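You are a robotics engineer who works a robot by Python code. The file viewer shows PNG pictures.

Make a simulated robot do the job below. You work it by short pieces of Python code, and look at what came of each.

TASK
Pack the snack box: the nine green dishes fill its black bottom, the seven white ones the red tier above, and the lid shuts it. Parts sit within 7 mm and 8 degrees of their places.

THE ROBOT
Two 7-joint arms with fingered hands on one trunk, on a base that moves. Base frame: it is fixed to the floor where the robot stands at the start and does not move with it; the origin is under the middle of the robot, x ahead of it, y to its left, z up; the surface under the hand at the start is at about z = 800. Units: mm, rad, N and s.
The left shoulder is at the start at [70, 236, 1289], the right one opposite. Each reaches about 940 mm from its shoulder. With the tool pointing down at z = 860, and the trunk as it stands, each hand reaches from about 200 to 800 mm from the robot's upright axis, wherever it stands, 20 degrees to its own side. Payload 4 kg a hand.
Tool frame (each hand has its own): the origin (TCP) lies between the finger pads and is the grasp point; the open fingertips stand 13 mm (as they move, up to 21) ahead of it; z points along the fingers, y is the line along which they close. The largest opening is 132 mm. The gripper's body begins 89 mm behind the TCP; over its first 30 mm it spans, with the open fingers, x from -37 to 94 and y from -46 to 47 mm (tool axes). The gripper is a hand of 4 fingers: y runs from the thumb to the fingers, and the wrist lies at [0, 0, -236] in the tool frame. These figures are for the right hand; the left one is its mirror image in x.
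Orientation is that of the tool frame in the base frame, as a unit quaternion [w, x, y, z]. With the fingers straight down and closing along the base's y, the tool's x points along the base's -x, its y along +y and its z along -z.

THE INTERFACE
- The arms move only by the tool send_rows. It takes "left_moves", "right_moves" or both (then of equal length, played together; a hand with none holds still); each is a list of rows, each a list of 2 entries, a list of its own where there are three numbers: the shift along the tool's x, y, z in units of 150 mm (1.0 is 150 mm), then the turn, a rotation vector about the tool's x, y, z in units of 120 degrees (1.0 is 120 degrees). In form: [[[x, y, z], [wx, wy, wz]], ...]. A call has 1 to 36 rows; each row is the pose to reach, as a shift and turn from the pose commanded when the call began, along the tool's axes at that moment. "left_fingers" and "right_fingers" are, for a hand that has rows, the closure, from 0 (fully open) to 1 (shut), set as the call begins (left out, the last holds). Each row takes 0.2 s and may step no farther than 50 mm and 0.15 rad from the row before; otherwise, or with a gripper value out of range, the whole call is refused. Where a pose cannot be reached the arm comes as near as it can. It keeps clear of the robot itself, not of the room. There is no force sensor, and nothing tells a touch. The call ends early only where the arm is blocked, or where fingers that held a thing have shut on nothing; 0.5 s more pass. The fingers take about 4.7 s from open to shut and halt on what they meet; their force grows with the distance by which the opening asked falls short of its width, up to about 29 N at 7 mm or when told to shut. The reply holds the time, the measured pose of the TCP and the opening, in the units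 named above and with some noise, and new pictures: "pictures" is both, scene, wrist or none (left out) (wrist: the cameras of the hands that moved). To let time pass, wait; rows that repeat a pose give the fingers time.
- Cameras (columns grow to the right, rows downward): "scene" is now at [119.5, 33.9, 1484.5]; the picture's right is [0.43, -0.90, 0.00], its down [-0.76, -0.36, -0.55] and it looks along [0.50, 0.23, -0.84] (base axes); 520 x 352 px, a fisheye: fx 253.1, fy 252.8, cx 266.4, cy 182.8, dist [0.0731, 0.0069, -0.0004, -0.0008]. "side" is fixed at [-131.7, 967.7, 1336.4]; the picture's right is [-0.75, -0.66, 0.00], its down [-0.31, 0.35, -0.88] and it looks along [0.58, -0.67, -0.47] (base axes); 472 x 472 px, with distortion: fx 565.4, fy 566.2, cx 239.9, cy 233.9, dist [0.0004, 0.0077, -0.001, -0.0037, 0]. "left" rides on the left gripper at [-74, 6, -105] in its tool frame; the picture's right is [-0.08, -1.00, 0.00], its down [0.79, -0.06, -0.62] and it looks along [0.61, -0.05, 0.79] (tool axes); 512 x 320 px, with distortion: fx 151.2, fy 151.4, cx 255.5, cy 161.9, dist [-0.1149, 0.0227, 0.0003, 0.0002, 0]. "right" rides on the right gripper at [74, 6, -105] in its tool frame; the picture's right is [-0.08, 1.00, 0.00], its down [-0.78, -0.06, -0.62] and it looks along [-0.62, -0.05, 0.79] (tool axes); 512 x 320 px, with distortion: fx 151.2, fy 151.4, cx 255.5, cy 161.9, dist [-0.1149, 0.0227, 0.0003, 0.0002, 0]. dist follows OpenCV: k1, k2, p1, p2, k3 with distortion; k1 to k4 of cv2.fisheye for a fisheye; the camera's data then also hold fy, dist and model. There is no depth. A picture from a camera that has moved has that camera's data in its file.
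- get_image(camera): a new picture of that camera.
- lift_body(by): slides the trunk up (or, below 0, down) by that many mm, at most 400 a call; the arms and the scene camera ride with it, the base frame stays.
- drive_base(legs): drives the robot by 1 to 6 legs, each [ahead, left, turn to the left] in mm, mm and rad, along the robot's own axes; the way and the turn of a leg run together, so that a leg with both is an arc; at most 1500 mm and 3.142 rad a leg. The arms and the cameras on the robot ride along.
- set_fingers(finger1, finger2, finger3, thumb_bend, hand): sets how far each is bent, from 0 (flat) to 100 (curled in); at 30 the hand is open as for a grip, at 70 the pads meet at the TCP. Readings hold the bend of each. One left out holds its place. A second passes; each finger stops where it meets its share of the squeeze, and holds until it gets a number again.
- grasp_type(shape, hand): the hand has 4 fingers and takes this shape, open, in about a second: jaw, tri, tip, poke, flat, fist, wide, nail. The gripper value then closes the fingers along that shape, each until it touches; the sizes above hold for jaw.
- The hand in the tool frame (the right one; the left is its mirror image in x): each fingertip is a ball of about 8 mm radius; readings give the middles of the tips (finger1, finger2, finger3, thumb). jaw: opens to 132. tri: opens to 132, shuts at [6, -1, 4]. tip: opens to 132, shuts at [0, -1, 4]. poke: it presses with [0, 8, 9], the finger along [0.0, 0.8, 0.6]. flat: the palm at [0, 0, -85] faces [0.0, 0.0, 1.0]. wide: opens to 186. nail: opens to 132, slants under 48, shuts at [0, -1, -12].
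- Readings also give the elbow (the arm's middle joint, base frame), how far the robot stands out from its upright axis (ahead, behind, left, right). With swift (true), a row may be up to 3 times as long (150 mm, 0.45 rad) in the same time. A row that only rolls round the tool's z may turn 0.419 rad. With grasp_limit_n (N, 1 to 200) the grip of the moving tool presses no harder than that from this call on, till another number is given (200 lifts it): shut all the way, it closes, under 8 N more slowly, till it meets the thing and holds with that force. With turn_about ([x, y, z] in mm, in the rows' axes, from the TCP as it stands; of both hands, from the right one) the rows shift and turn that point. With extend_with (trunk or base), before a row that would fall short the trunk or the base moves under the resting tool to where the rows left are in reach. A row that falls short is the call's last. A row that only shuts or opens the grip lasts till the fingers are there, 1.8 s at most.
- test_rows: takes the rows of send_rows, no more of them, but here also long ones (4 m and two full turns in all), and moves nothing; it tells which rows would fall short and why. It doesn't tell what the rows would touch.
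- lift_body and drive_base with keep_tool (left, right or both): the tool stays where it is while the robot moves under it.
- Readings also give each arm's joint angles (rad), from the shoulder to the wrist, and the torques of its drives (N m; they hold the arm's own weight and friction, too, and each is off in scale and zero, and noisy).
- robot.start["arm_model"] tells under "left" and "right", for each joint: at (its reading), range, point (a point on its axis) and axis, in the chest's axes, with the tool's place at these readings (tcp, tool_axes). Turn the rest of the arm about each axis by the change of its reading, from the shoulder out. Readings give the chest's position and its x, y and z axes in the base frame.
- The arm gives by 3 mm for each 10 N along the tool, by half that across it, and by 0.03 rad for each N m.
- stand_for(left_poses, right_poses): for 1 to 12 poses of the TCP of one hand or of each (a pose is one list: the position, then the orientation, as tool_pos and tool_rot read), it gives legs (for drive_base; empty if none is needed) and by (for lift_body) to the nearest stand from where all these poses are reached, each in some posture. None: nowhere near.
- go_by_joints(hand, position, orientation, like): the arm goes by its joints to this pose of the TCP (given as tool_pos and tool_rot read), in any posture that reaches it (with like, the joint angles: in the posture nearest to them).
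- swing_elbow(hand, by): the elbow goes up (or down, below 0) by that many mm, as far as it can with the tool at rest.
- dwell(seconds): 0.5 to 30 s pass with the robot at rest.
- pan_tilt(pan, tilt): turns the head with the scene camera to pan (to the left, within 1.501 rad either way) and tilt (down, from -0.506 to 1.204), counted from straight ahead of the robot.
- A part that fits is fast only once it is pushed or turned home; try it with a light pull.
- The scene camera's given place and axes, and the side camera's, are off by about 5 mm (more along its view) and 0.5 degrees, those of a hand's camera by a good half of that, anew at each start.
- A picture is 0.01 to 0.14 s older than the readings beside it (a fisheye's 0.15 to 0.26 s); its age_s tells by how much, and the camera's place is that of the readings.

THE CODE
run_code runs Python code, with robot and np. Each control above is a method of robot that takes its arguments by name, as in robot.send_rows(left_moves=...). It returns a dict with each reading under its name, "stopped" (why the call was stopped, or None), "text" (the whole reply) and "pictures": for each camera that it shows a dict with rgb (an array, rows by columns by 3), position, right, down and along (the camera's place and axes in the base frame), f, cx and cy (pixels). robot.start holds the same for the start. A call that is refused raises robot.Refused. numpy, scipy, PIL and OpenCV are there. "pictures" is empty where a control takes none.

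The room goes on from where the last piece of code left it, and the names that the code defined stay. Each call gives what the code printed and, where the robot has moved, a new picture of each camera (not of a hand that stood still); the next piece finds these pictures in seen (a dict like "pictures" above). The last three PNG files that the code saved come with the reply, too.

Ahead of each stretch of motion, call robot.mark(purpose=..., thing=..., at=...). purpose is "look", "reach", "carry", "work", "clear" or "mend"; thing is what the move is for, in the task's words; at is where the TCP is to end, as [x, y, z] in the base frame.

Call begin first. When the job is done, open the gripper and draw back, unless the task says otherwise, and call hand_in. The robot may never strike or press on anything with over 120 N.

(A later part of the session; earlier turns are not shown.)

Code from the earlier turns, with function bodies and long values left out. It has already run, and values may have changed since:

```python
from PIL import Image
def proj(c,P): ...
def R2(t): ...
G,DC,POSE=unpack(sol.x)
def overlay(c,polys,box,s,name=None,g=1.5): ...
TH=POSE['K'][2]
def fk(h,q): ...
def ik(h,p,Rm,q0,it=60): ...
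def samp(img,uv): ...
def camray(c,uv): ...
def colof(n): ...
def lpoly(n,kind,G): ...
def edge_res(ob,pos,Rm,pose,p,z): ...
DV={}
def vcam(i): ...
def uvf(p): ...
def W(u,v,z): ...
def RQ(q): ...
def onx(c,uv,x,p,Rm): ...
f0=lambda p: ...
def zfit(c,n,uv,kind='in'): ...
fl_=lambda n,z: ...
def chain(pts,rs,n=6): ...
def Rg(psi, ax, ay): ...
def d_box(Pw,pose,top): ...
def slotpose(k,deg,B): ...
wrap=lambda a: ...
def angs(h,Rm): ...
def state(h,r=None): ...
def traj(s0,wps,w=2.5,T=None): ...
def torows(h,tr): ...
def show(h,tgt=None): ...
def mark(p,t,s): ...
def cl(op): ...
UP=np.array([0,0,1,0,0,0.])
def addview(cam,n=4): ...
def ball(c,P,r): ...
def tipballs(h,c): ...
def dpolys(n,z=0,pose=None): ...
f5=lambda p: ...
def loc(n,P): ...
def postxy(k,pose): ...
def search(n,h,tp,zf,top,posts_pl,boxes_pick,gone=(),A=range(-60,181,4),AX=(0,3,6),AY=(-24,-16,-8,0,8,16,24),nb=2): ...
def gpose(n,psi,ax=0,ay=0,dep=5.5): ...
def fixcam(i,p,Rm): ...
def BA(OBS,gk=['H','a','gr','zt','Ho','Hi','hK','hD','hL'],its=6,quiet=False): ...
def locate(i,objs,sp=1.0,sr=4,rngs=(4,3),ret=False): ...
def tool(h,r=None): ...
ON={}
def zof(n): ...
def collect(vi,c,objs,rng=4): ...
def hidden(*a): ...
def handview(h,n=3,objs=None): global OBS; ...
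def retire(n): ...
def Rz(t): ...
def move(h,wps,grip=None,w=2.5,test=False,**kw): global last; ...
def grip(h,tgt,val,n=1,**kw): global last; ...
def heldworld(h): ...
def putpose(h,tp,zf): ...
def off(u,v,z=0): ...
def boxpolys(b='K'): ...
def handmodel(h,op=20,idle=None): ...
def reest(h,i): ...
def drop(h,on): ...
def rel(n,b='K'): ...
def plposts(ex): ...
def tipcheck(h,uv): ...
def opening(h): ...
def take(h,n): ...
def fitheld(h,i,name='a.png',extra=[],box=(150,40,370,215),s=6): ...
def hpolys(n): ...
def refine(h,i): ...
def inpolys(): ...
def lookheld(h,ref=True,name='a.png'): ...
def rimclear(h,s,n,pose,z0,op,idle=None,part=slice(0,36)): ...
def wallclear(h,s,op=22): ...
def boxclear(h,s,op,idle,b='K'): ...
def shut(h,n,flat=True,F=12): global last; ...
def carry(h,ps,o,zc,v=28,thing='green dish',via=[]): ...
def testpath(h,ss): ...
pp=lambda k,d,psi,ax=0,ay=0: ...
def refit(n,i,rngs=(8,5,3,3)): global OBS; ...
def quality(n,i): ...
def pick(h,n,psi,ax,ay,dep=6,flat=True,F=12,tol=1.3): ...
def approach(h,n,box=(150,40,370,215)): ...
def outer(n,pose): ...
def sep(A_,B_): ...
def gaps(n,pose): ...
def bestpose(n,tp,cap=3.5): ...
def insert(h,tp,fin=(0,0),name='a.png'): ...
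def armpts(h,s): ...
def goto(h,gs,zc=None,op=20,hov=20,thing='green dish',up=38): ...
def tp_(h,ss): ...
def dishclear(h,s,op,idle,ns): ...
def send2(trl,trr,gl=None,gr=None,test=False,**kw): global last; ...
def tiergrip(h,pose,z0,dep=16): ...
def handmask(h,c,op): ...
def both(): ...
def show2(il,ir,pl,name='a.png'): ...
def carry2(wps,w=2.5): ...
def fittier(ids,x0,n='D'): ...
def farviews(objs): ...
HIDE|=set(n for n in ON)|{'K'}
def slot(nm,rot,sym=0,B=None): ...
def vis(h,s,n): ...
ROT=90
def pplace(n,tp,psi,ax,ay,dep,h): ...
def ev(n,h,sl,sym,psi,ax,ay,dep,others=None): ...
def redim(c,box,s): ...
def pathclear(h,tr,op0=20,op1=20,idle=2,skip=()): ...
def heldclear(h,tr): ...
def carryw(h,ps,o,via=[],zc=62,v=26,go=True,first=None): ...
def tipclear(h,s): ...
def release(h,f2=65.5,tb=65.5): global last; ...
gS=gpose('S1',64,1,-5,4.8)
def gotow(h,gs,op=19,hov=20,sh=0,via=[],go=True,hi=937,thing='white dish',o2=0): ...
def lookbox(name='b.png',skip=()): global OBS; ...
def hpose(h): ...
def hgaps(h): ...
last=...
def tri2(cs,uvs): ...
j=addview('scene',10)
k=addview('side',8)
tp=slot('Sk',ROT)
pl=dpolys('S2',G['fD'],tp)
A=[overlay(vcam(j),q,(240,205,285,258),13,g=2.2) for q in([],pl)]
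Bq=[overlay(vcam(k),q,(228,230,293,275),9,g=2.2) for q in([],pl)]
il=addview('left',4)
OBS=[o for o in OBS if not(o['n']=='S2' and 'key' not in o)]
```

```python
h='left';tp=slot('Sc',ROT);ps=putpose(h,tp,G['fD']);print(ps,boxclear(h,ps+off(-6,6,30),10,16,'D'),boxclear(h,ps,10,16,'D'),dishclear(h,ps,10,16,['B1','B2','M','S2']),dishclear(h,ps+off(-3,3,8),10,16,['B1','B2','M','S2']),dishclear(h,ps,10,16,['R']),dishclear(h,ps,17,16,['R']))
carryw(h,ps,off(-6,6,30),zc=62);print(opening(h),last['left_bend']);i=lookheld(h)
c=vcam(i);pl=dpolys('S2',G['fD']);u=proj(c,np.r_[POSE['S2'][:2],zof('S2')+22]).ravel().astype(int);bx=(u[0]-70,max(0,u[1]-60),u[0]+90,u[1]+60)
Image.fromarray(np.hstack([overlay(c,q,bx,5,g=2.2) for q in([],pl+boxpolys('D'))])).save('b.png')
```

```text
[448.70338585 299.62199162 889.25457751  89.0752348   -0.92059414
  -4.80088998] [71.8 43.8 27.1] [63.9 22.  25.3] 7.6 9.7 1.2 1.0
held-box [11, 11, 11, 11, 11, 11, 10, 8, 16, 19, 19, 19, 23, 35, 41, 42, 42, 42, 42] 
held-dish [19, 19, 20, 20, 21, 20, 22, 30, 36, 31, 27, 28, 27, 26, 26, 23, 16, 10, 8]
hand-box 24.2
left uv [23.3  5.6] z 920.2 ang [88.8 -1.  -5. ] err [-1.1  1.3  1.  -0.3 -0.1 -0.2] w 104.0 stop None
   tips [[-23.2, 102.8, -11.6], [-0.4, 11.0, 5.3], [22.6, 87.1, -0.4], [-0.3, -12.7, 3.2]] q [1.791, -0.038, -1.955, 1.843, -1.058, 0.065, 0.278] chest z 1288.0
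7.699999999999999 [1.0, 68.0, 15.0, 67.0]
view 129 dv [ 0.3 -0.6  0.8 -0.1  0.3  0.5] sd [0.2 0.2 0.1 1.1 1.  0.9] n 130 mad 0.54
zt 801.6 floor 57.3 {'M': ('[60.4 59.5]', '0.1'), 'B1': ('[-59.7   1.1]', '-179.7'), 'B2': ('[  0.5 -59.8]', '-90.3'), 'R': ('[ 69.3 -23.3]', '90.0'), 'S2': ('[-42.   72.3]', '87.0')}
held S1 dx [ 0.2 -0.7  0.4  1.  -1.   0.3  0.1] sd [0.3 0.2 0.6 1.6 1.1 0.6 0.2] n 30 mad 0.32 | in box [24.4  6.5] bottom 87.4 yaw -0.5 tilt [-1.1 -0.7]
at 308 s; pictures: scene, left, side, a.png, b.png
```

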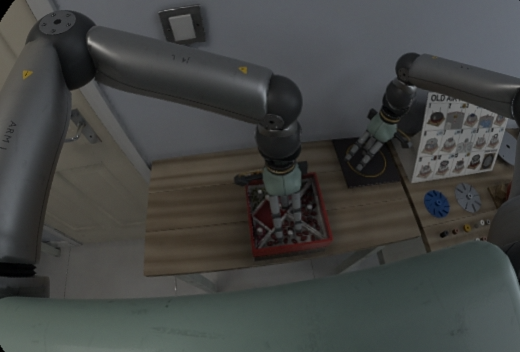

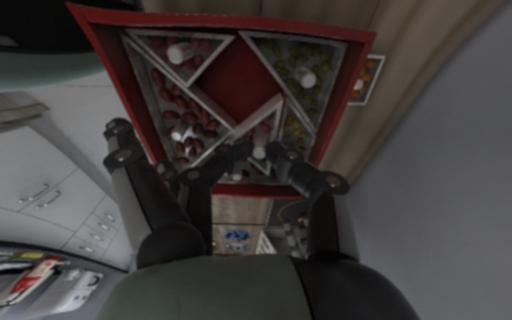

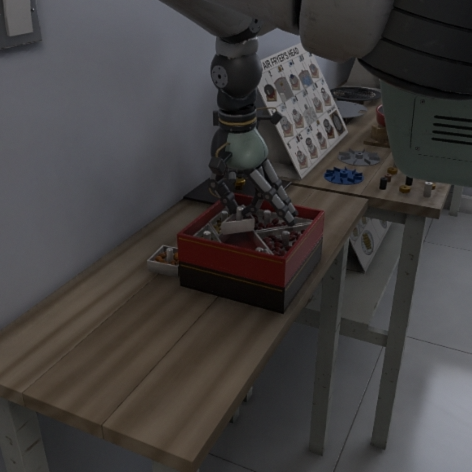

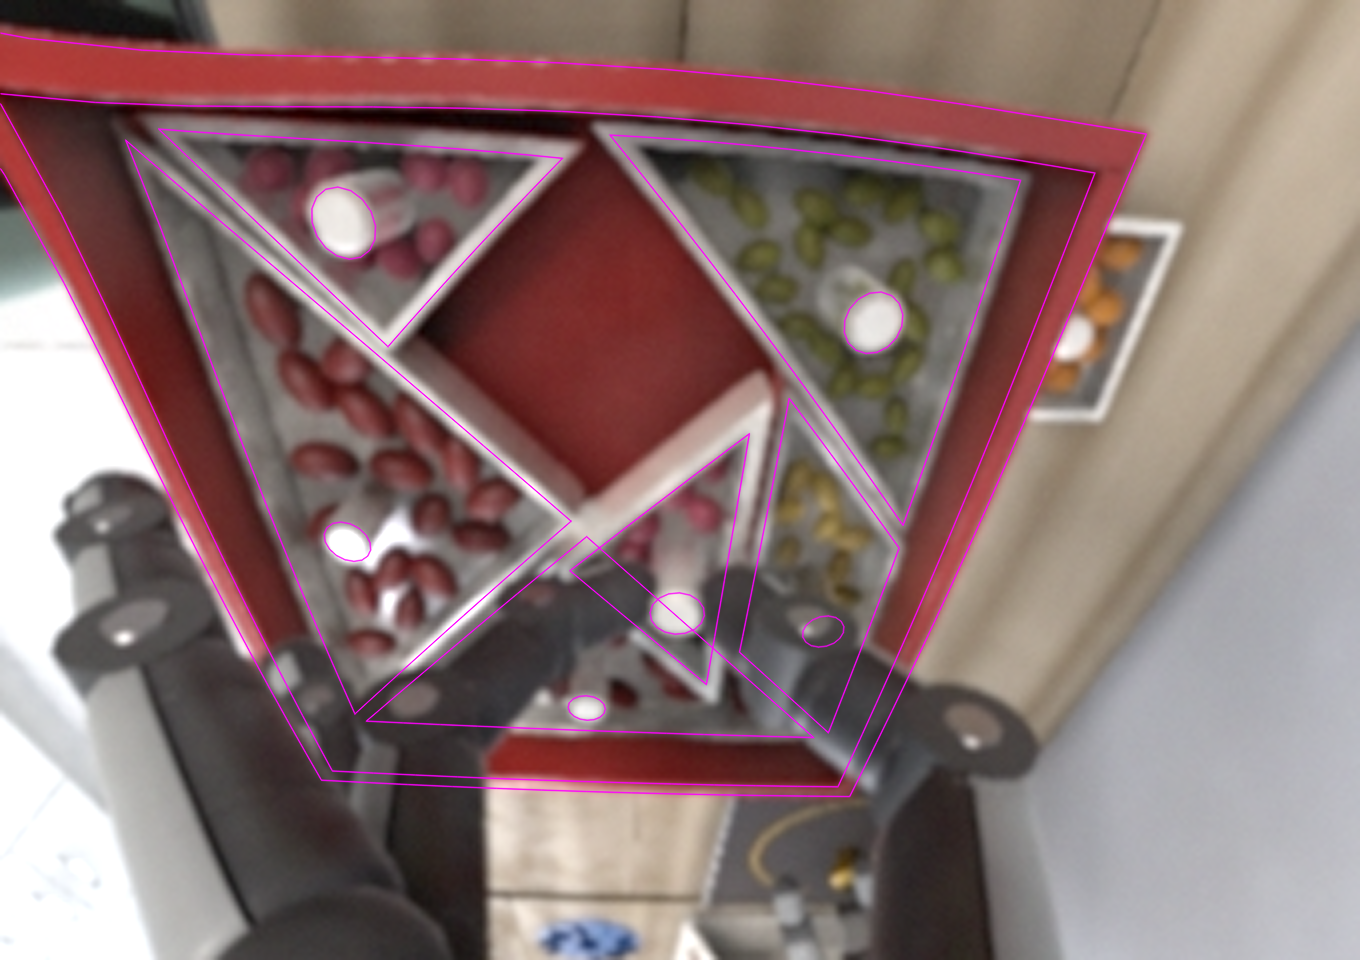

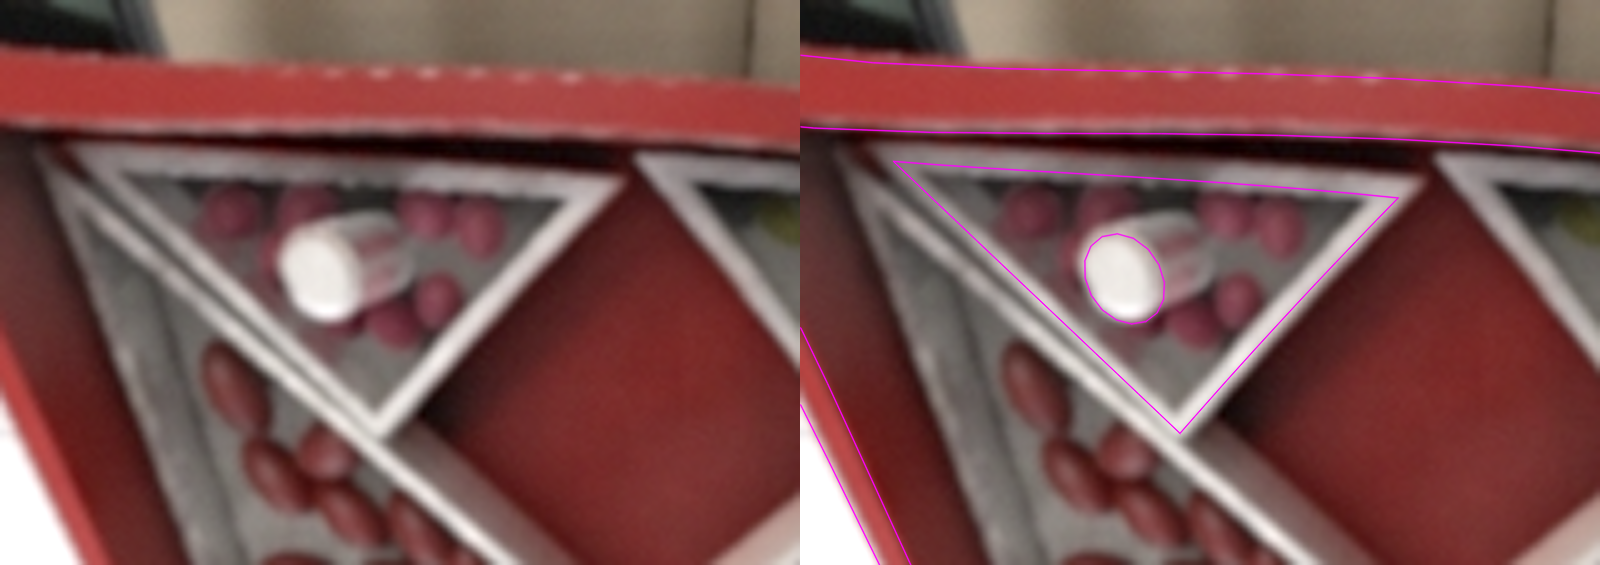

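```python
HIDE.discard('S2');refit('S2',i,(3,3));print(rel('S2','D'),{k:round(float(v),1) for k,v in gaps('S2',POSE['S2']).items() if v<8})
keep=POSE['S1'].copy()
for sh in((0,0),(2,-3),(3,-4.5)):
    POSE['S1']=slot('Sc',ROT)+np.r_[R2(TH)@sh,0];ON['S1']='fD';print(sh,{k:round(float(v),1) for k,v in gaps('S1',POSE['S1']).items() if v<8});bestpose('Q',slot('Q',ROT))
POSE['S1']=keep;del ON['S1'];bestpose('Q',slot('Q',ROT));bestpose('S1',slot('Sc',ROT))
```

```text
S2 21 0.09 [-41.9  71.6] 87.0
(array([-42.2,  73. ]), np.float64(87.5)) {'-u': 6.0, '+v': 1.2, 'M': 3.9, 'B1': 0.9}
(0, 0) {'M': 3.6, 'B1': 2.9, 'B2': 1.4, 'R': 4.0}
best shift [ 2.  -1.6] -0.0 {'+v': 3.1, 'M': 1.7, 'B1': 1.2, 'B2': 1.6, 'R': 3.0, 'S2': -0.4, 'S1': -0.4}
(2, -3) {'M': 4.3, 'B1': 6.4, 'B2': 0.7, 'R': 1.9}
best shift [ 3.3 -2.6] 0.1 {'+v': 4.1, 'M': 1.5, 'B1': 1.5, 'B2': 2.0, 'R': 1.4, 'S2': 1.2, 'S1': 1.5}
(3, -4.5) {'M': 4.7, 'B2': 0.4, 'R': 0.9}
best shift [ 3.4 -2.6] 0.1 {'+v': 4.1, 'M': 1.5, 'B1': 1.5, 'B2': 2.0, 'R': 1.3, 'S2': 1.3, 'S1': 3.2}
best shift [ 3.4 -2.6] 0.1 {'+v': 4.1, 'M': 1.5, 'B1': 1.5, 'B2': 2.0, 'R': 1.3, 'S2': 1.3}
best shift [1.  0.6] 0.0 {'M': 2.5, 'B1': 3.1, 'B2': 2.5, 'R': 3.0}
at 308 s; pictures: none, as the robot has not moved
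```

```python
h='left';tp=slot('Sc',ROT);ps=putpose(h,tp,G['fD'])
wps=[(ps+off(.3,1.4,27.5),3),(ps+off(.7,.9,24),2),(ps+off(1.2,-.2,10),6),(ps+off(2.1,-2.6,2.2),4),(ps+off(2.3,-3.1,-.3),2.5)]
tr=traj(state(h),wps,2);heldclear(h,tr);print(dishclear(h,tr[-1],10,16,['B1','B2','M','S2']),dishclear(h,tr[-1],17,16,['R']))
move(h,wps,w=2);i=lookheld(h,False);hgaps(h)
```

```text
held-box [41, 43, 45, 46, 45, 45, 45, 45, 44, 44, 44, 44] 
held-dish [8, 7, 6, 5, 4, 2, 5, 2, 5, 2, 1, 1]
6.4 1.0
left uv [30.  -3.8] z 888.9 ang [89.2 -0.9 -4.9] err [-1.5  0.8 -0.3 -0.1  0.1  0.1] w 103.9 stop None
   tips [[-23.2, 102.8, -11.6], [-0.4, 11.0, 5.3], [22.6, 87.1, -0.4], [-0.3, -12.7, 3.2]] q [1.731, -0.079, -1.997, 1.759, -1.031, 0.038, 0.241] chest z 1288.1
view 130 dv [ 0.1 -0.3 -0.7 -0.6  1.8 -0.9] sd [0.2 0.1 0.1 1.  1.  0.9] n 115 mad 0.45
held S1 dx [ 0.7 -1.   0.1  0.8 -1.   0.4  0.1] sd [0.4 0.2 0.6 1.6 1.1 0.6 0.2] n 29 mad 0.26 | in box [31.8 -1.9] bottom 57.8 yaw -0.2 tilt [-0.8 -0.8]
{'M': 3.6, 'B1': 5.5, 'B2': 1.4, 'R': 2.0}
at 311 s; pictures: scene, left, side, a.png
```

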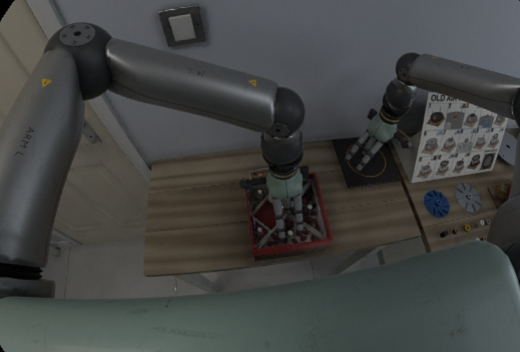

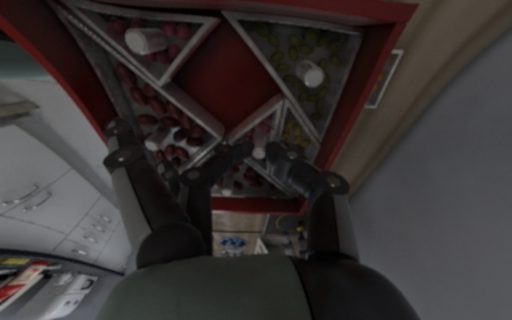

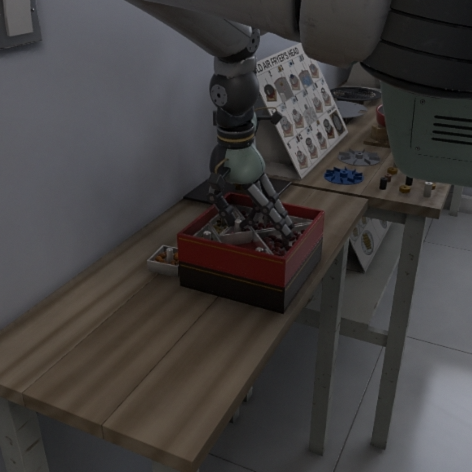

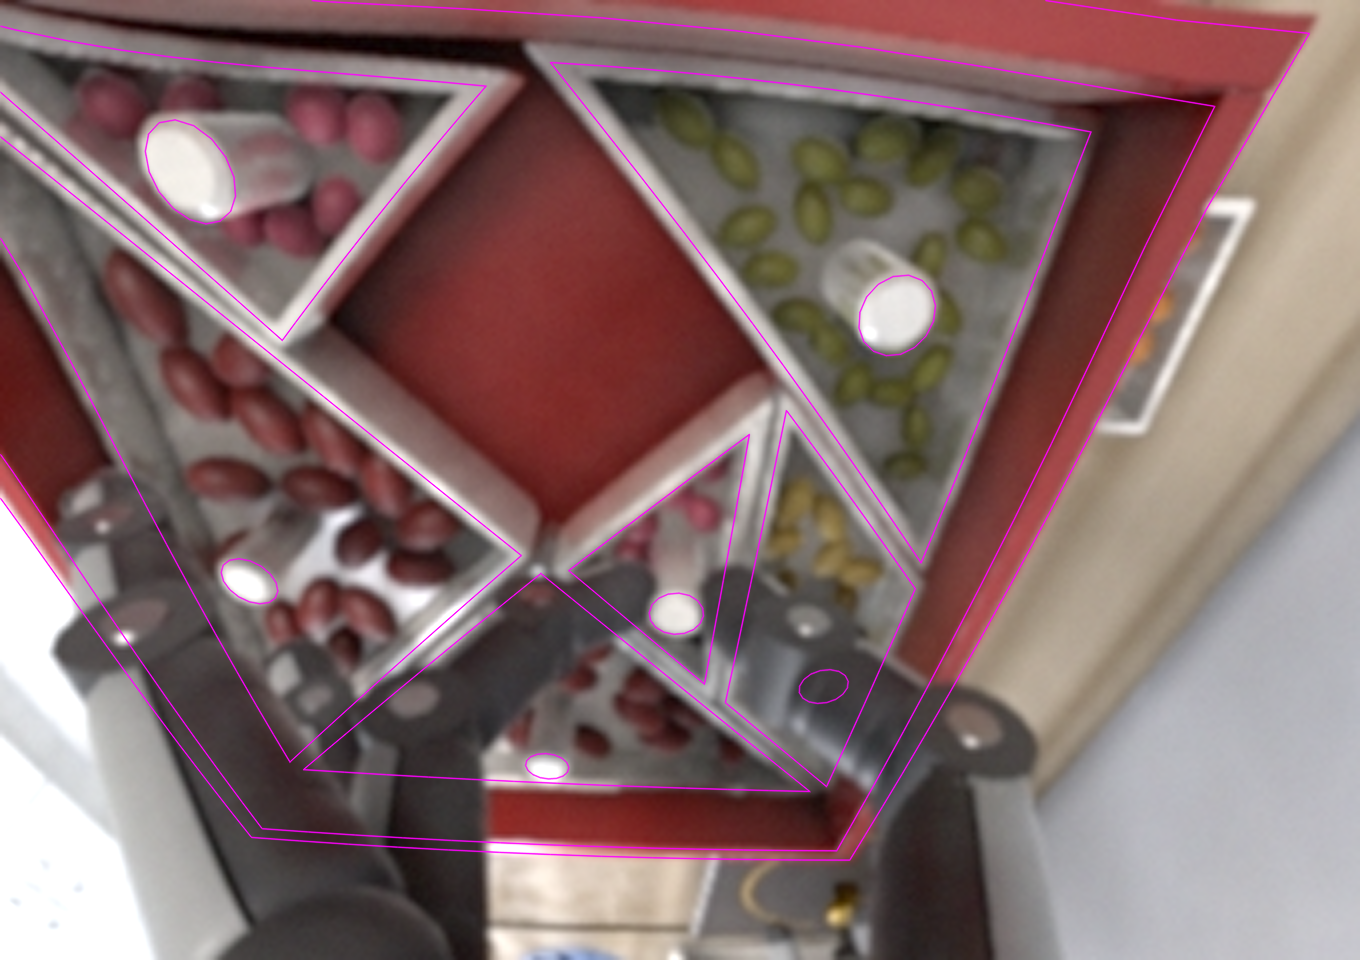

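```python
move(h,[(state(h)+off(1.0,-1.5,-.3),2)],w=1);i=lookheld(h,False);hgaps(h)
```

```text
left uv [32.7 -5.6] z 888.9 ang [89.2 -0.8 -4.9] err [ 1.3 -0.3 -0.5 -0.   0.1  0.1] w 104.2 stop None
   tips [[-22.6, 104.3, -13.2], [-0.4, 11.0, 5.3], [22.7, 88.0, 0.6], [-0.3, -12.7, 3.2]] q [1.73, -0.082, -1.997, 1.751, -1.031, 0.042, 0.239] chest z 1288.9
view 131 dv [-0.8 -0.4 -0.5  0.2  1.7 -1.9] sd [0.2 0.2 0.1 1.  1.1 0.9] n 112 mad 0.68
held S1 dx [ 0.7 -0.4  0.1  0.9 -0.8  0.6  0.1] sd [0.4 0.3 0.6 1.7 1.1 0.6 0.2] n 29 mad 0.28 | in box [32.2 -3.4] bottom 57.5 yaw -0.4 tilt [-0.9 -0.8]
{'M': 4.4, 'B1': 6.7, 'B2': 0.6, 'R': 1.5}
at 312 s; pictures: scene, side, a.png
```

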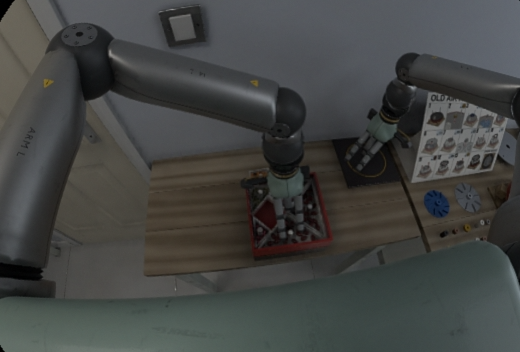

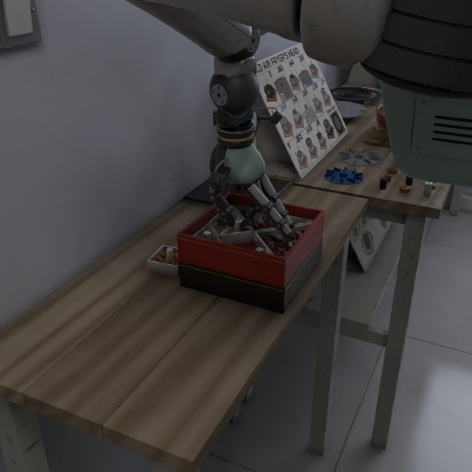

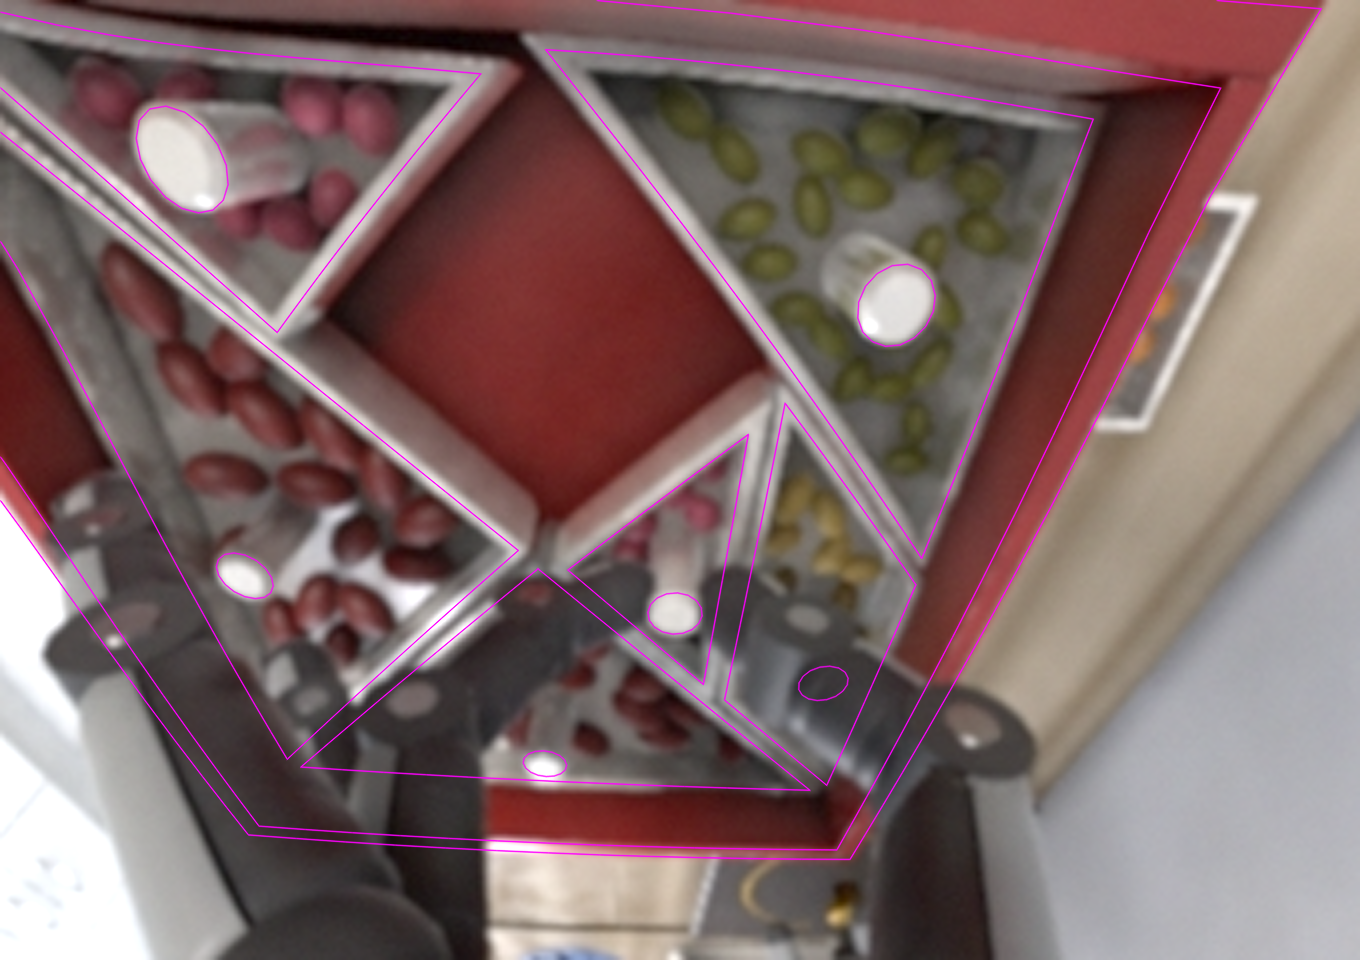

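```python
release('left',66.0,65.6);i=handview('left');print(quality('S1',i));refit('S1',i,(3,3));print(rel('S1','D'))
for psi,ay,sym in((-20,-4,180),(-12,-4,180),(-5,-4,180),(195,8,90)): ev('Q','left','Q',sym,psi,6,ay,6,['Q'])
gQ=gpose('Q',-15,6,-4,6);gotow('left',gQ,op=19,go=False,o2=off(6,0));q,e,pts=armpts('left',gQ+UP*100);print(np.round(q,2),e,pts.round())
```

```text
left uv [31.4 -4.9] z 889.5 ang [89.2 -0.8 -4.9] err None w 109.6 stop None
   tips [[-22.6, 104.3, -13.2], [-0.2, 15.4, 5.2], [22.5, 88.2, -1.2], [-0.6, -16.9, 4.0]] q [1.73, -0.084, -1.997, 1.751, -1.031, 0.04, 0.237] chest z 1288.1
[0.0, 65.0, 15.0, 65.0] 16.299999999999997
view 132 dv [ 0.1 -0.1  0.2  0.1  0.6 -2.1] sd [0.2 0.1 0.1 1.  1.  0.8] n 133 mad 0.54
(9, 11)
S1 9 0.08 [31.3 -5.8] -0.7
(array([31.7, -3.8]), np.float64(-0.2))
Q psi -20 ax 6 ay -4 dep 6 | pick box 20.2 rim 3.4 dish 99.0 vis (np.float64(1.0), True) | psi 20.0 shut [ 9.6 49.9 21.7] open [ 6.6 53.1] relaxed 13.0 2.8
Q psi -12 ax 6 ay -4 dep 6 | pick box 21.8 rim 2.6 dish 99.0 vis (np.float64(1.0), True) | psi 28.0 shut [11.1 49.  17.2] open [ 8.2 52. ] relaxed 7.1 -3.9
Q psi -5 ax 6 ay -4 dep 6 | pick box 23.1 rim 2.2 dish 99.0 vis (np.float64(1.0), True) | psi 35.0 shut [12.7 48.  12.1] open [10.1 50.8] relaxed 0.8 -8.0
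Q psi 195 ax 6 ay 8 dep 6 | pick box 26.7 rim 2.3 dish 99.0 vis (np.float64(0.91), True) | psi 145.0 shut [47.  11.1 15. ] open [49.9  9.1] relaxed 16.2 20.4
left 26 box [18.4, 19.0, 20.7, 26.5, 31.7, 32.4, 31.2, 28.5, 25.9, 24.5, 23.9, 23.7, 24.6, 24.8, 26.3, 30.3, 35.5, 39.4, 43.1, 43.0, 39.8, 35.8, 31.7, 27.6, 26.6, 26.3] 
  dish [0.2, 0.2, 3.4, 11.7, 21.5, 29.5, 34.1, 37.0, 38.2, 40.1, 40.9, 40.6, 42.1, 45.5, 48.7, 52.1, 56.2, 59.2, 62.1, 60.3, 53.9, 46.4, 33.9, 19.4, 11.0, 8.4] wall 32
26 every row is in reach
left fingertips at the last pose, as now bent (base frame): [[568.0, 478.0, 878.0], [545.0, 391.0, 852.0], [521.0, 462.0, 867.0], [546.0, 360.0, 851.0]]
[ 1.86 -0.19 -2.17  1.33 -1.12  0.46 -1.89] 5.474862133397648e-13 [[-299.  257. 1289.]
 [-299.  331. 1289.]
 [-201.  311. 1318.]
 [  28.  239. 1368.]
 [ 122.    6. 1241.]
 [ 154.   17. 1170.]
 [ 152.   23. 1115.]]
at 313 s; pictures: scene, left, side
```

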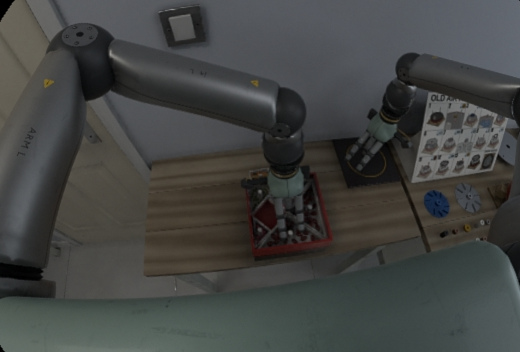

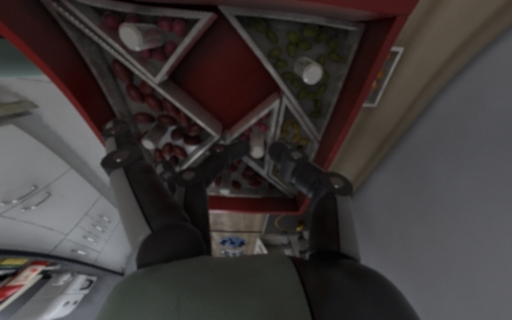

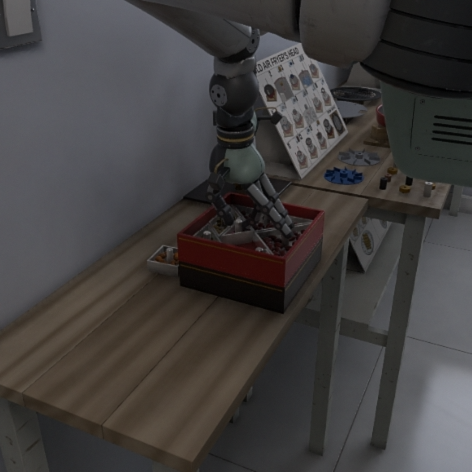

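```python
gQ=gpose('Q',-18,6,-3,6);gotow('left',gQ,op=19,hi=939);i=approach('left','Q');lookbox(skip=('Q','L'));bestpose('Q',slot('Q',ROT,180))
```

```text
left 26 box [18.4, 19.0, 20.9, 27.2, 32.2, 33.5, 32.9, 30.5, 28.1, 26.6, 25.9, 25.4, 25.6, 26.6, 27.4, 30.2, 33.0, 36.1, 39.0, 38.2, 34.7, 31.1, 27.1, 23.2, 22.8, 22.8] 
  dish [0.2, 0.2, 3.7, 12.4, 22.8, 31.3, 36.2, 38.8, 39.7, 41.3, 42.2, 41.5, 42.6, 45.4, 49.7, 52.4, 54.6, 56.9, 59.1, 56.8, 50.0, 42.6, 34.7, 19.8, 11.2, 8.4] wall 40
left uv [46.3 -0.9] z 938.0 ang [76.4 -0.2 -5. ] err [ 0.2 -1.  -1.   0.3 -0.1 -0.2] w 110.2 stop None
   tips [[-22.6, 104.3, -13.2], [-0.5, 14.0, 5.8], [22.5, 88.2, -1.2], [0.5, -18.1, 4.3]] q [1.833, -0.044, -1.953, 1.756, -1.051, 0.182, -0.007] chest z 1288.1
left uv [144.5  48.7] z 852.1 ang [-18.1   6.4  -3.1] err [-0.6  2.8  1.5 -0.1  0.4 -0.1] w 18.6 stop None
   tips [[-23.5, 102.9, -12.3], [0.0, 16.2, 4.8], [23.1, 102.2, -12.2], [0.0, -19.6, 4.3]] q [1.665, -0.204, -2.162, 1.239, -1.138, 0.279, -1.993] chest z 1289.0
view 133 dv [0.9 0.1 0.4 1.2 1.8 0.1] sd [0.2 0.2 0.2 1.1 1.1 1.1] n 61 mad 0.45
post top in tool [-1.  -2.8 20. ] yaw -130.6 zt 801.8 [-2.8  1.2  0.6 -5.4 -0.1  2.5]
quality (14, 14)
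view 134 dv [-0.3  0.2 -2.3  1.1  0.5  1.1] sd [0.9 0.9 0.8 1.3 1.3 1.5] n 166 mad 0.65
view 135 dv [ 0.   0.1 -0.1 -0.1 -0.3  0.7] sd [0.3 0.3 0.3 0.3 0.3 0.8] n 147 mad 0.56
{'M': ('[60.4 59.3]', '0.2'), 'B1': ('[-59.8   1.1]', '-179.7'), 'B2': ('[  0.5 -59.9]', '-90.3'), 'R': ('[ 69.1 -23.5]', '90.0'), 'S2': ('[-42.5  73.2]', '87.4'), 'S1': ('[31.2 -4.1]', '-0.2')} [-0.1 -1.8] -0.54 floor 57.3
best shift [ 3.2 -2.7] 0.2 {'+v': 4.1, 'M': 1.5, 'B1': 1.5, 'B2': 1.9, 'R': 1.5, 'S2': 1.4, 'S1': 1.7}
at 320 s; pictures: scene, left, side, a.png, b.png
```

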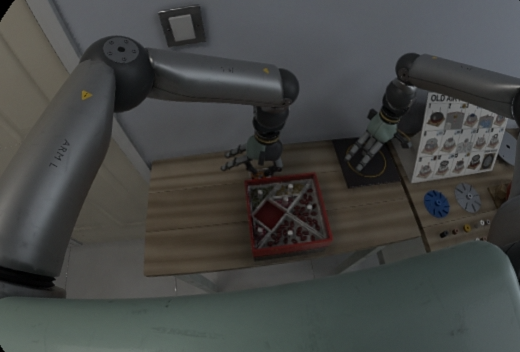

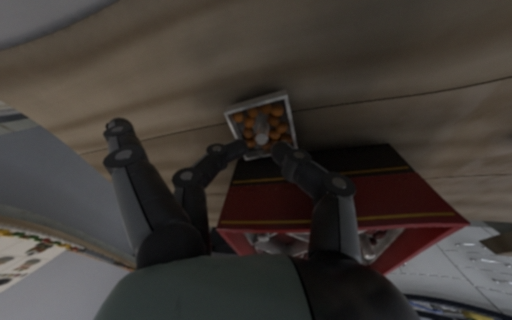

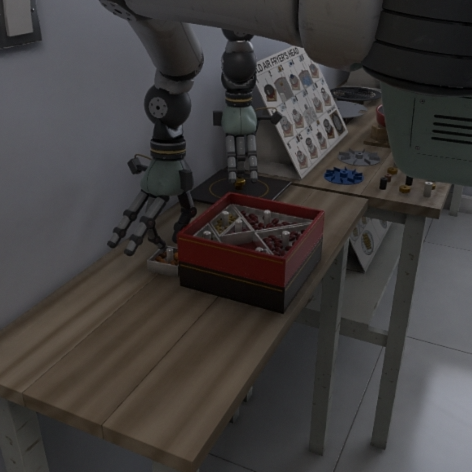

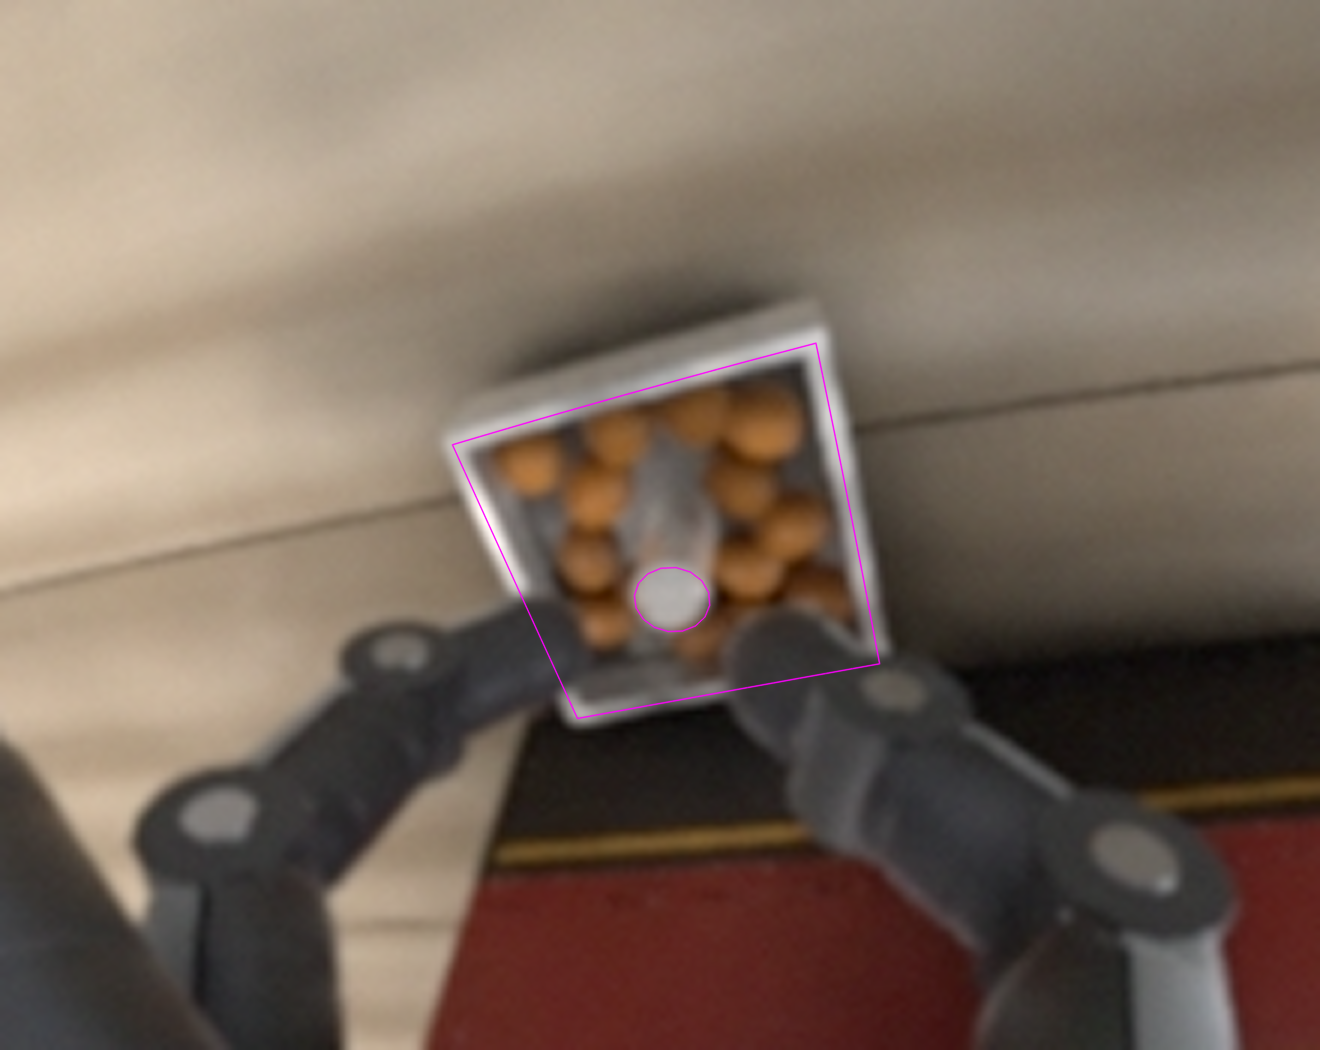

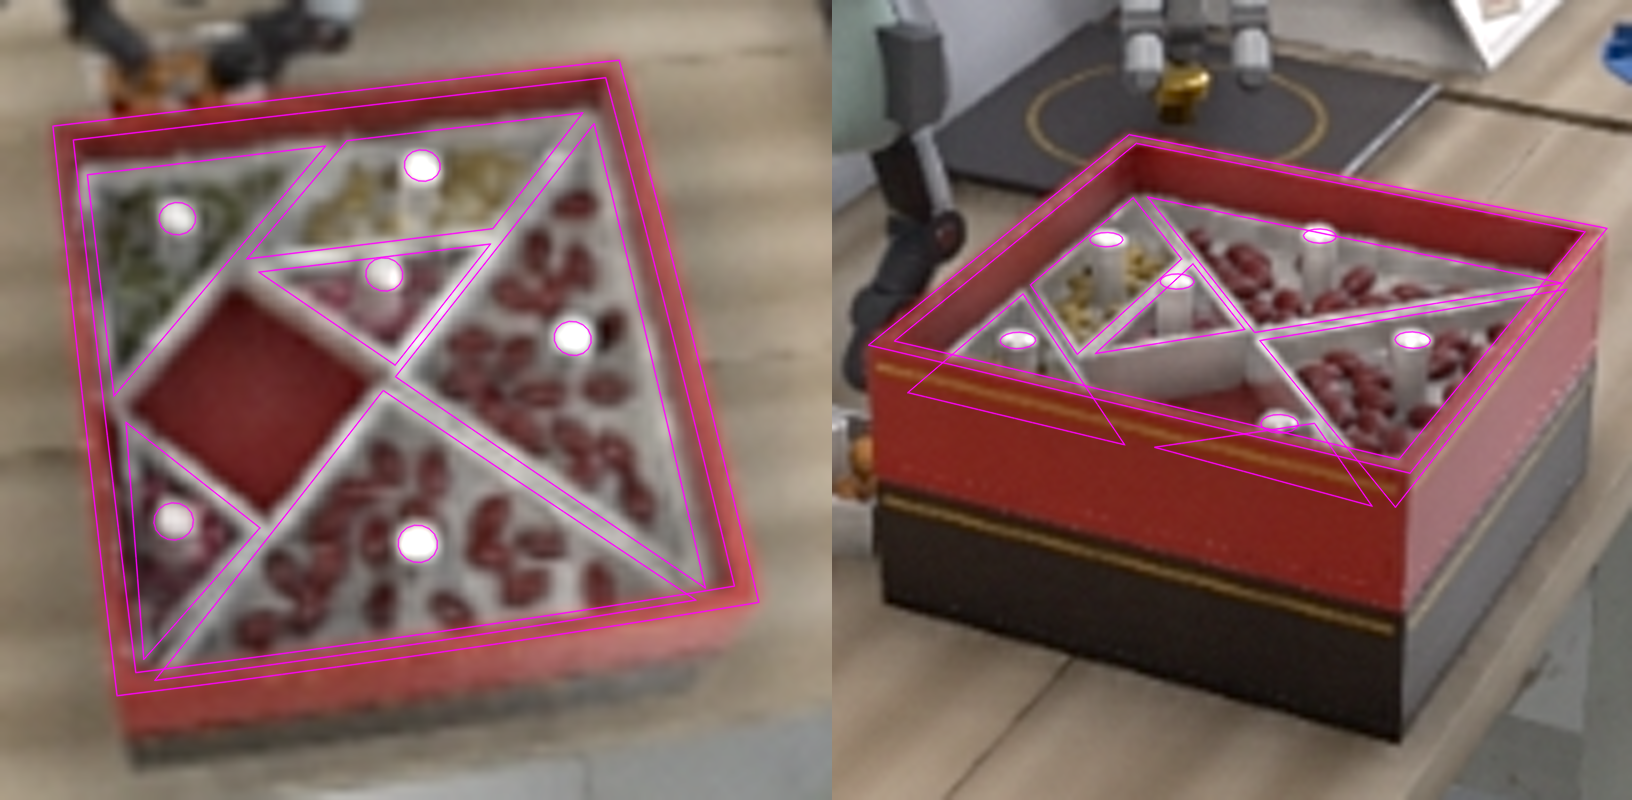

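```python
h='left';reest(h,i);pick(h,'Q',-18,6,-3,dep=5.7);print(last['left_bend'])
tp=slot('Q',ROT,180);b=bestpose('Q',tp);pb=putpose(h,b,G['fD']);print(pb)
carryw(h,pb,off(0,0,27),zc=62,via=[(pb+off(14,-3,62),26)]);print(opening(h),last['left_bend']);i=lookheld(h);b=bestpose('Q',tp);hgaps(h)
```

```text
left uv [144.3  44.3] z 831.3 ang [-18.1   6.1  -2.7] err [ 0.3 -1.4  0.2 -0.1  0.1  0.3] w 18.6 stop None
   tips [[-23.5, 102.9, -12.3], [0.0, 16.2, 4.8], [23.1, 102.2, -12.2], [0.0, -19.6, 4.3]] q [1.593, -0.201, -2.133, 1.192, -1.159, 0.213, -2.032] chest z 1288.2
view 136 dv [-0.4 -0.3  0.4  0.  -0.  -0.1] sd [0.3 0.3 0.5 1.4 1.5 1.5] n 14 mad 0.28
off in tool [-0.6 -0.7  0.1] (14, 14)
pinch point in tool [0.6 1.2 5.2]
left uv [144.4  44.5] z 831.1 ang [-17.9   6.   -2.6] err None w 7.7 stop None
   tips [[-22.7, 91.6, -4.0], [0.0, 11.2, 5.4], [22.9, 91.6, -2.8], [-0.4, -12.9, 2.9]] q [1.593, -0.199, -2.133, 1.192, -1.159, 0.213, -2.032] chest z 1288.1
[6.0, 68.0, 6.0, 67.0]
best shift [ 3.2 -2.7] 0.2 {'+v': 4.1, 'M': 1.5, 'B1': 1.5, 'B2': 1.9, 'R': 1.5, 'S2': 1.4, 'S1': 1.7}
[412.51745687 333.16270169 888.16557022  22.15991185   6.14085947
  -2.65030956]
held-box [15, 15, 15, 15, 15, 15, 12, 8, 17, 19, 19, 19, 20, 18, 12, 4, 4, 4, 4] 
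held-dish [40, 36, 28, 21, 22, 22, 22, 30, 28, 27, 27, 28, 27, 26, 24, 18, 13, 7, 5]
hand-box 20.1
left uv [ 4.6 40.7] z 916.2 ang [22.   6.4 -3. ] err [ 0.1  0.6  1.  -0.2  0.2 -0.4] w 100.1 stop None
   tips [[-22.7, 99.1, -9.5], [0.0, 11.2, 5.4], [22.8, 98.6, -8.7], [-0.4, -12.9, 2.9]] q [1.806, -0.094, -1.983, 1.791, -1.154, 0.246, -0.897] chest z 1287.7
8.100000000000001 [5.0, 68.0, 5.0, 67.0]
view 137 dv [-0.5  0.5 -1.1  0.8 -0.3  0.3] sd [0.2 0.2 0.1 1.2 1.1 1.1] n 133 mad 0.59
zt 801.8 floor 57.3 {'M': ('[60.4 59.2]', '0.2'), 'B1': ('[-59.8   1. ]', '-179.7'), 'B2': ('[  0.5 -59.9]', '-90.3'), 'R': ('[ 68.9 -23.4]', '89.9'), 'S2': ('[-42.5  73.2]', '87.4'), 'S1': ('[31.5 -4. ]', '0.1')}
held Q dx [ 0.2 -1.3  0.4 -1.  -1.   2.8  0.2] sd [0.2 0.2 0.4 1.1 0.5 0.6 0.2] n 38 mad 0.31 | in box [ 4.1 42.4] bottom 84.9 yaw -92.9 tilt [ 0.1 -1.1]
best shift [ 3.1 -2.7] 0.2 {'+v': 4.2, 'M': 1.5, 'B1': 1.5, 'B2': 1.9, 'R': 1.4, 'S2': 1.3, 'S1': 1.9}
{'+v': 4.2, 'M': -0.8, 'B1': 0.8, 'B2': 1.0, 'R': 0.1, 'S2': 3.1, 'S1': -0.2}
at 328 s; pictures: scene, left, side, c.png, a.png
```

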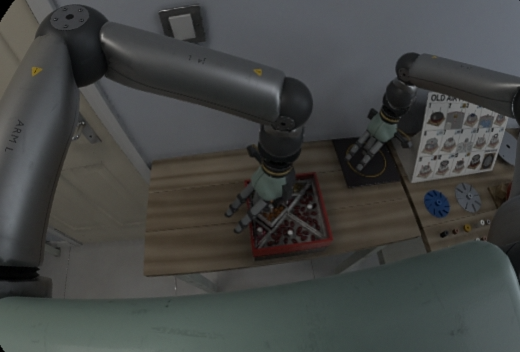

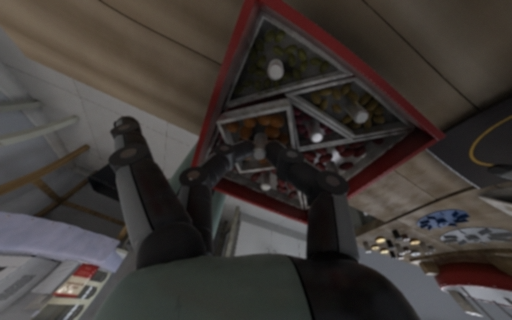

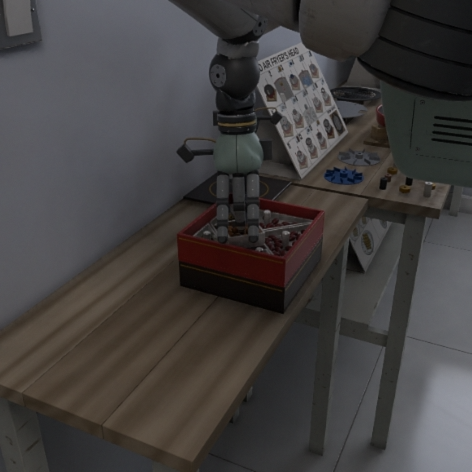

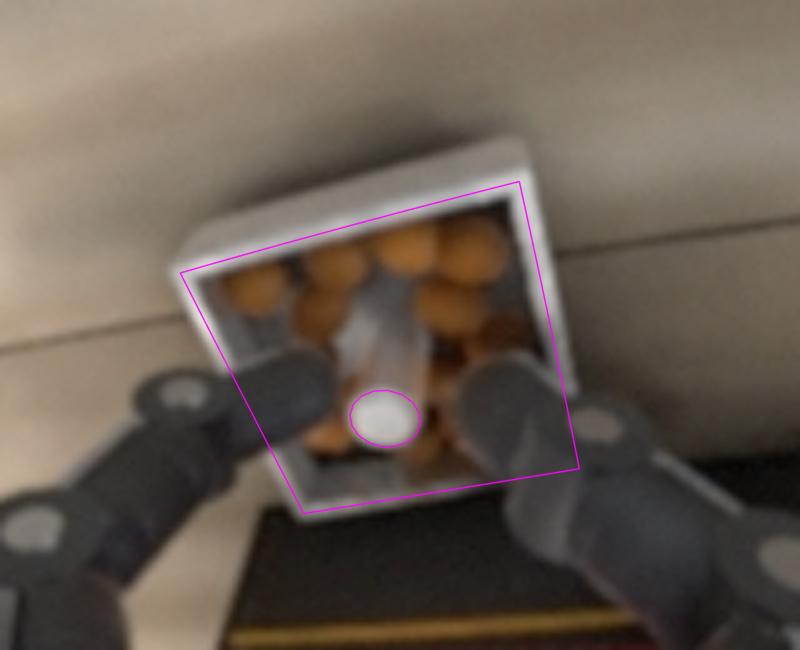

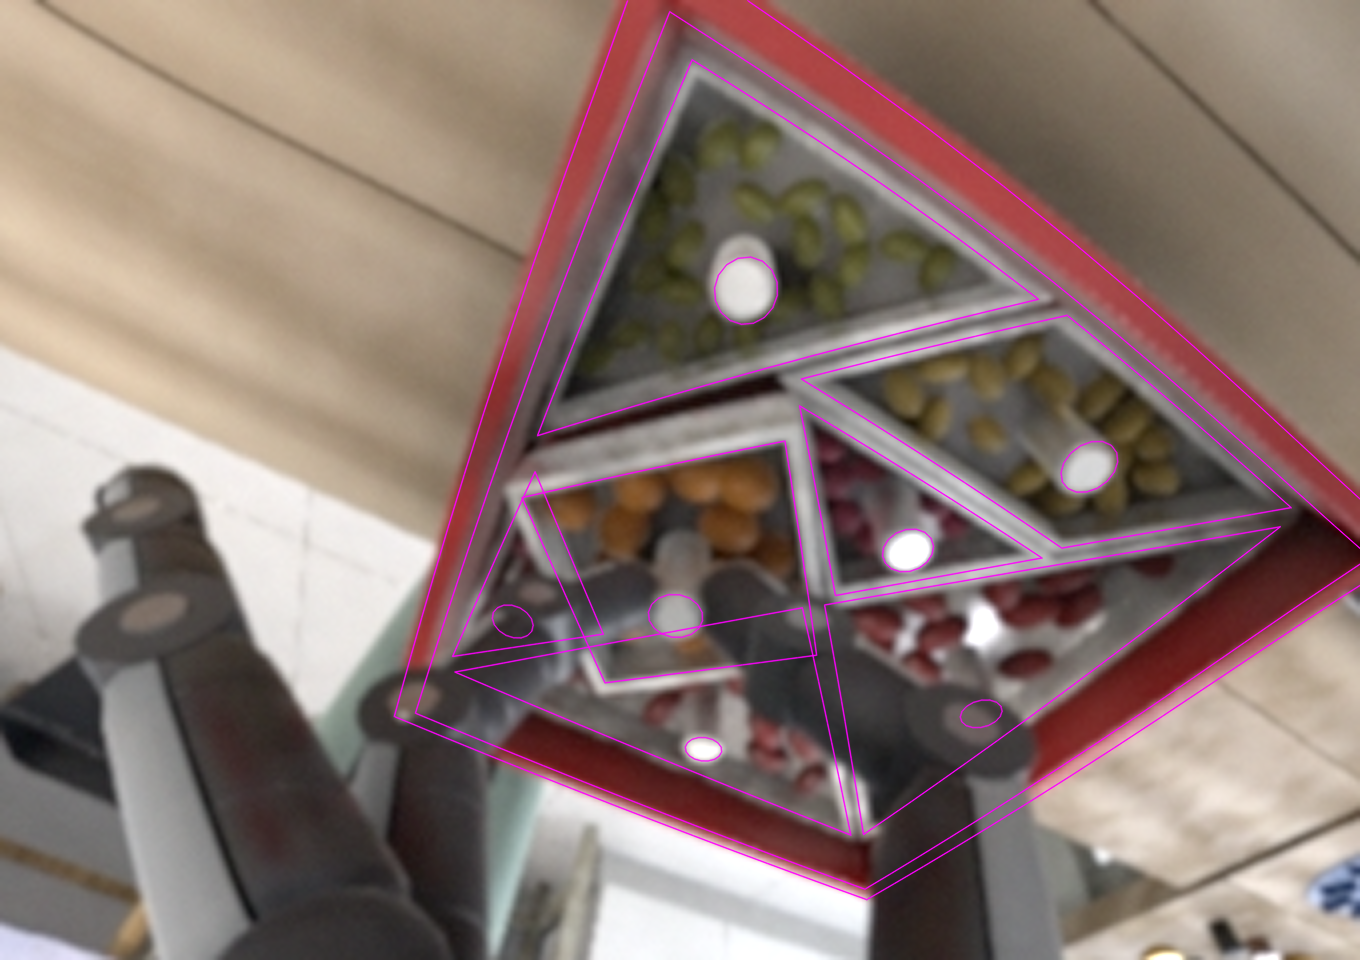

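```python
pb=putpose(h,b,G['fD'])+off(0,-.2)
move(h,[(pb+UP*25,1.2),(pb+UP*23.5,1.5),(pb+UP*18,3)],w=2);i=lookheld(h,False);hgaps(h)
```

```text
left uv [ 2.9 41. ] z 907.0 ang [25.3  6.1 -2.9] err [-1.1 -0.1  0.3  0.2 -0.3  0.2] w 100.1 stop None
   tips [[-22.7, 99.1, -9.5], [0.0, 11.2, 5.4], [22.8, 98.6, -8.7], [-0.4, -12.9, 2.9]] q [1.78, -0.087, -1.988, 1.789, -1.147, 0.22, -0.846] chest z 1287.7
view 138 dv [-0.6 -0.5 -0.8  1.7 -1.5  0.6] sd [0.2 0.2 0.2 1.3 1.1 1.1] n 135 mad 0.77
held Q dx [ 0.3 -1.   0.3 -0.8 -0.9  2.8  0.2] sd [0.2 0.2 0.4 1.1 0.5 0.7 0.2] n 38 mad 0.29 | in box [ 3.2 42.7] bottom 75.3 yaw -89.7 tilt [-0.1 -0.8]
{'+v': 3.9, 'M': 1.1, 'B1': 1.8, 'B2': 2.3, 'R': 1.6, 'S2': 1.1, 'S1': 1.9}
at 329 s; pictures: scene, left, side, a.png
```

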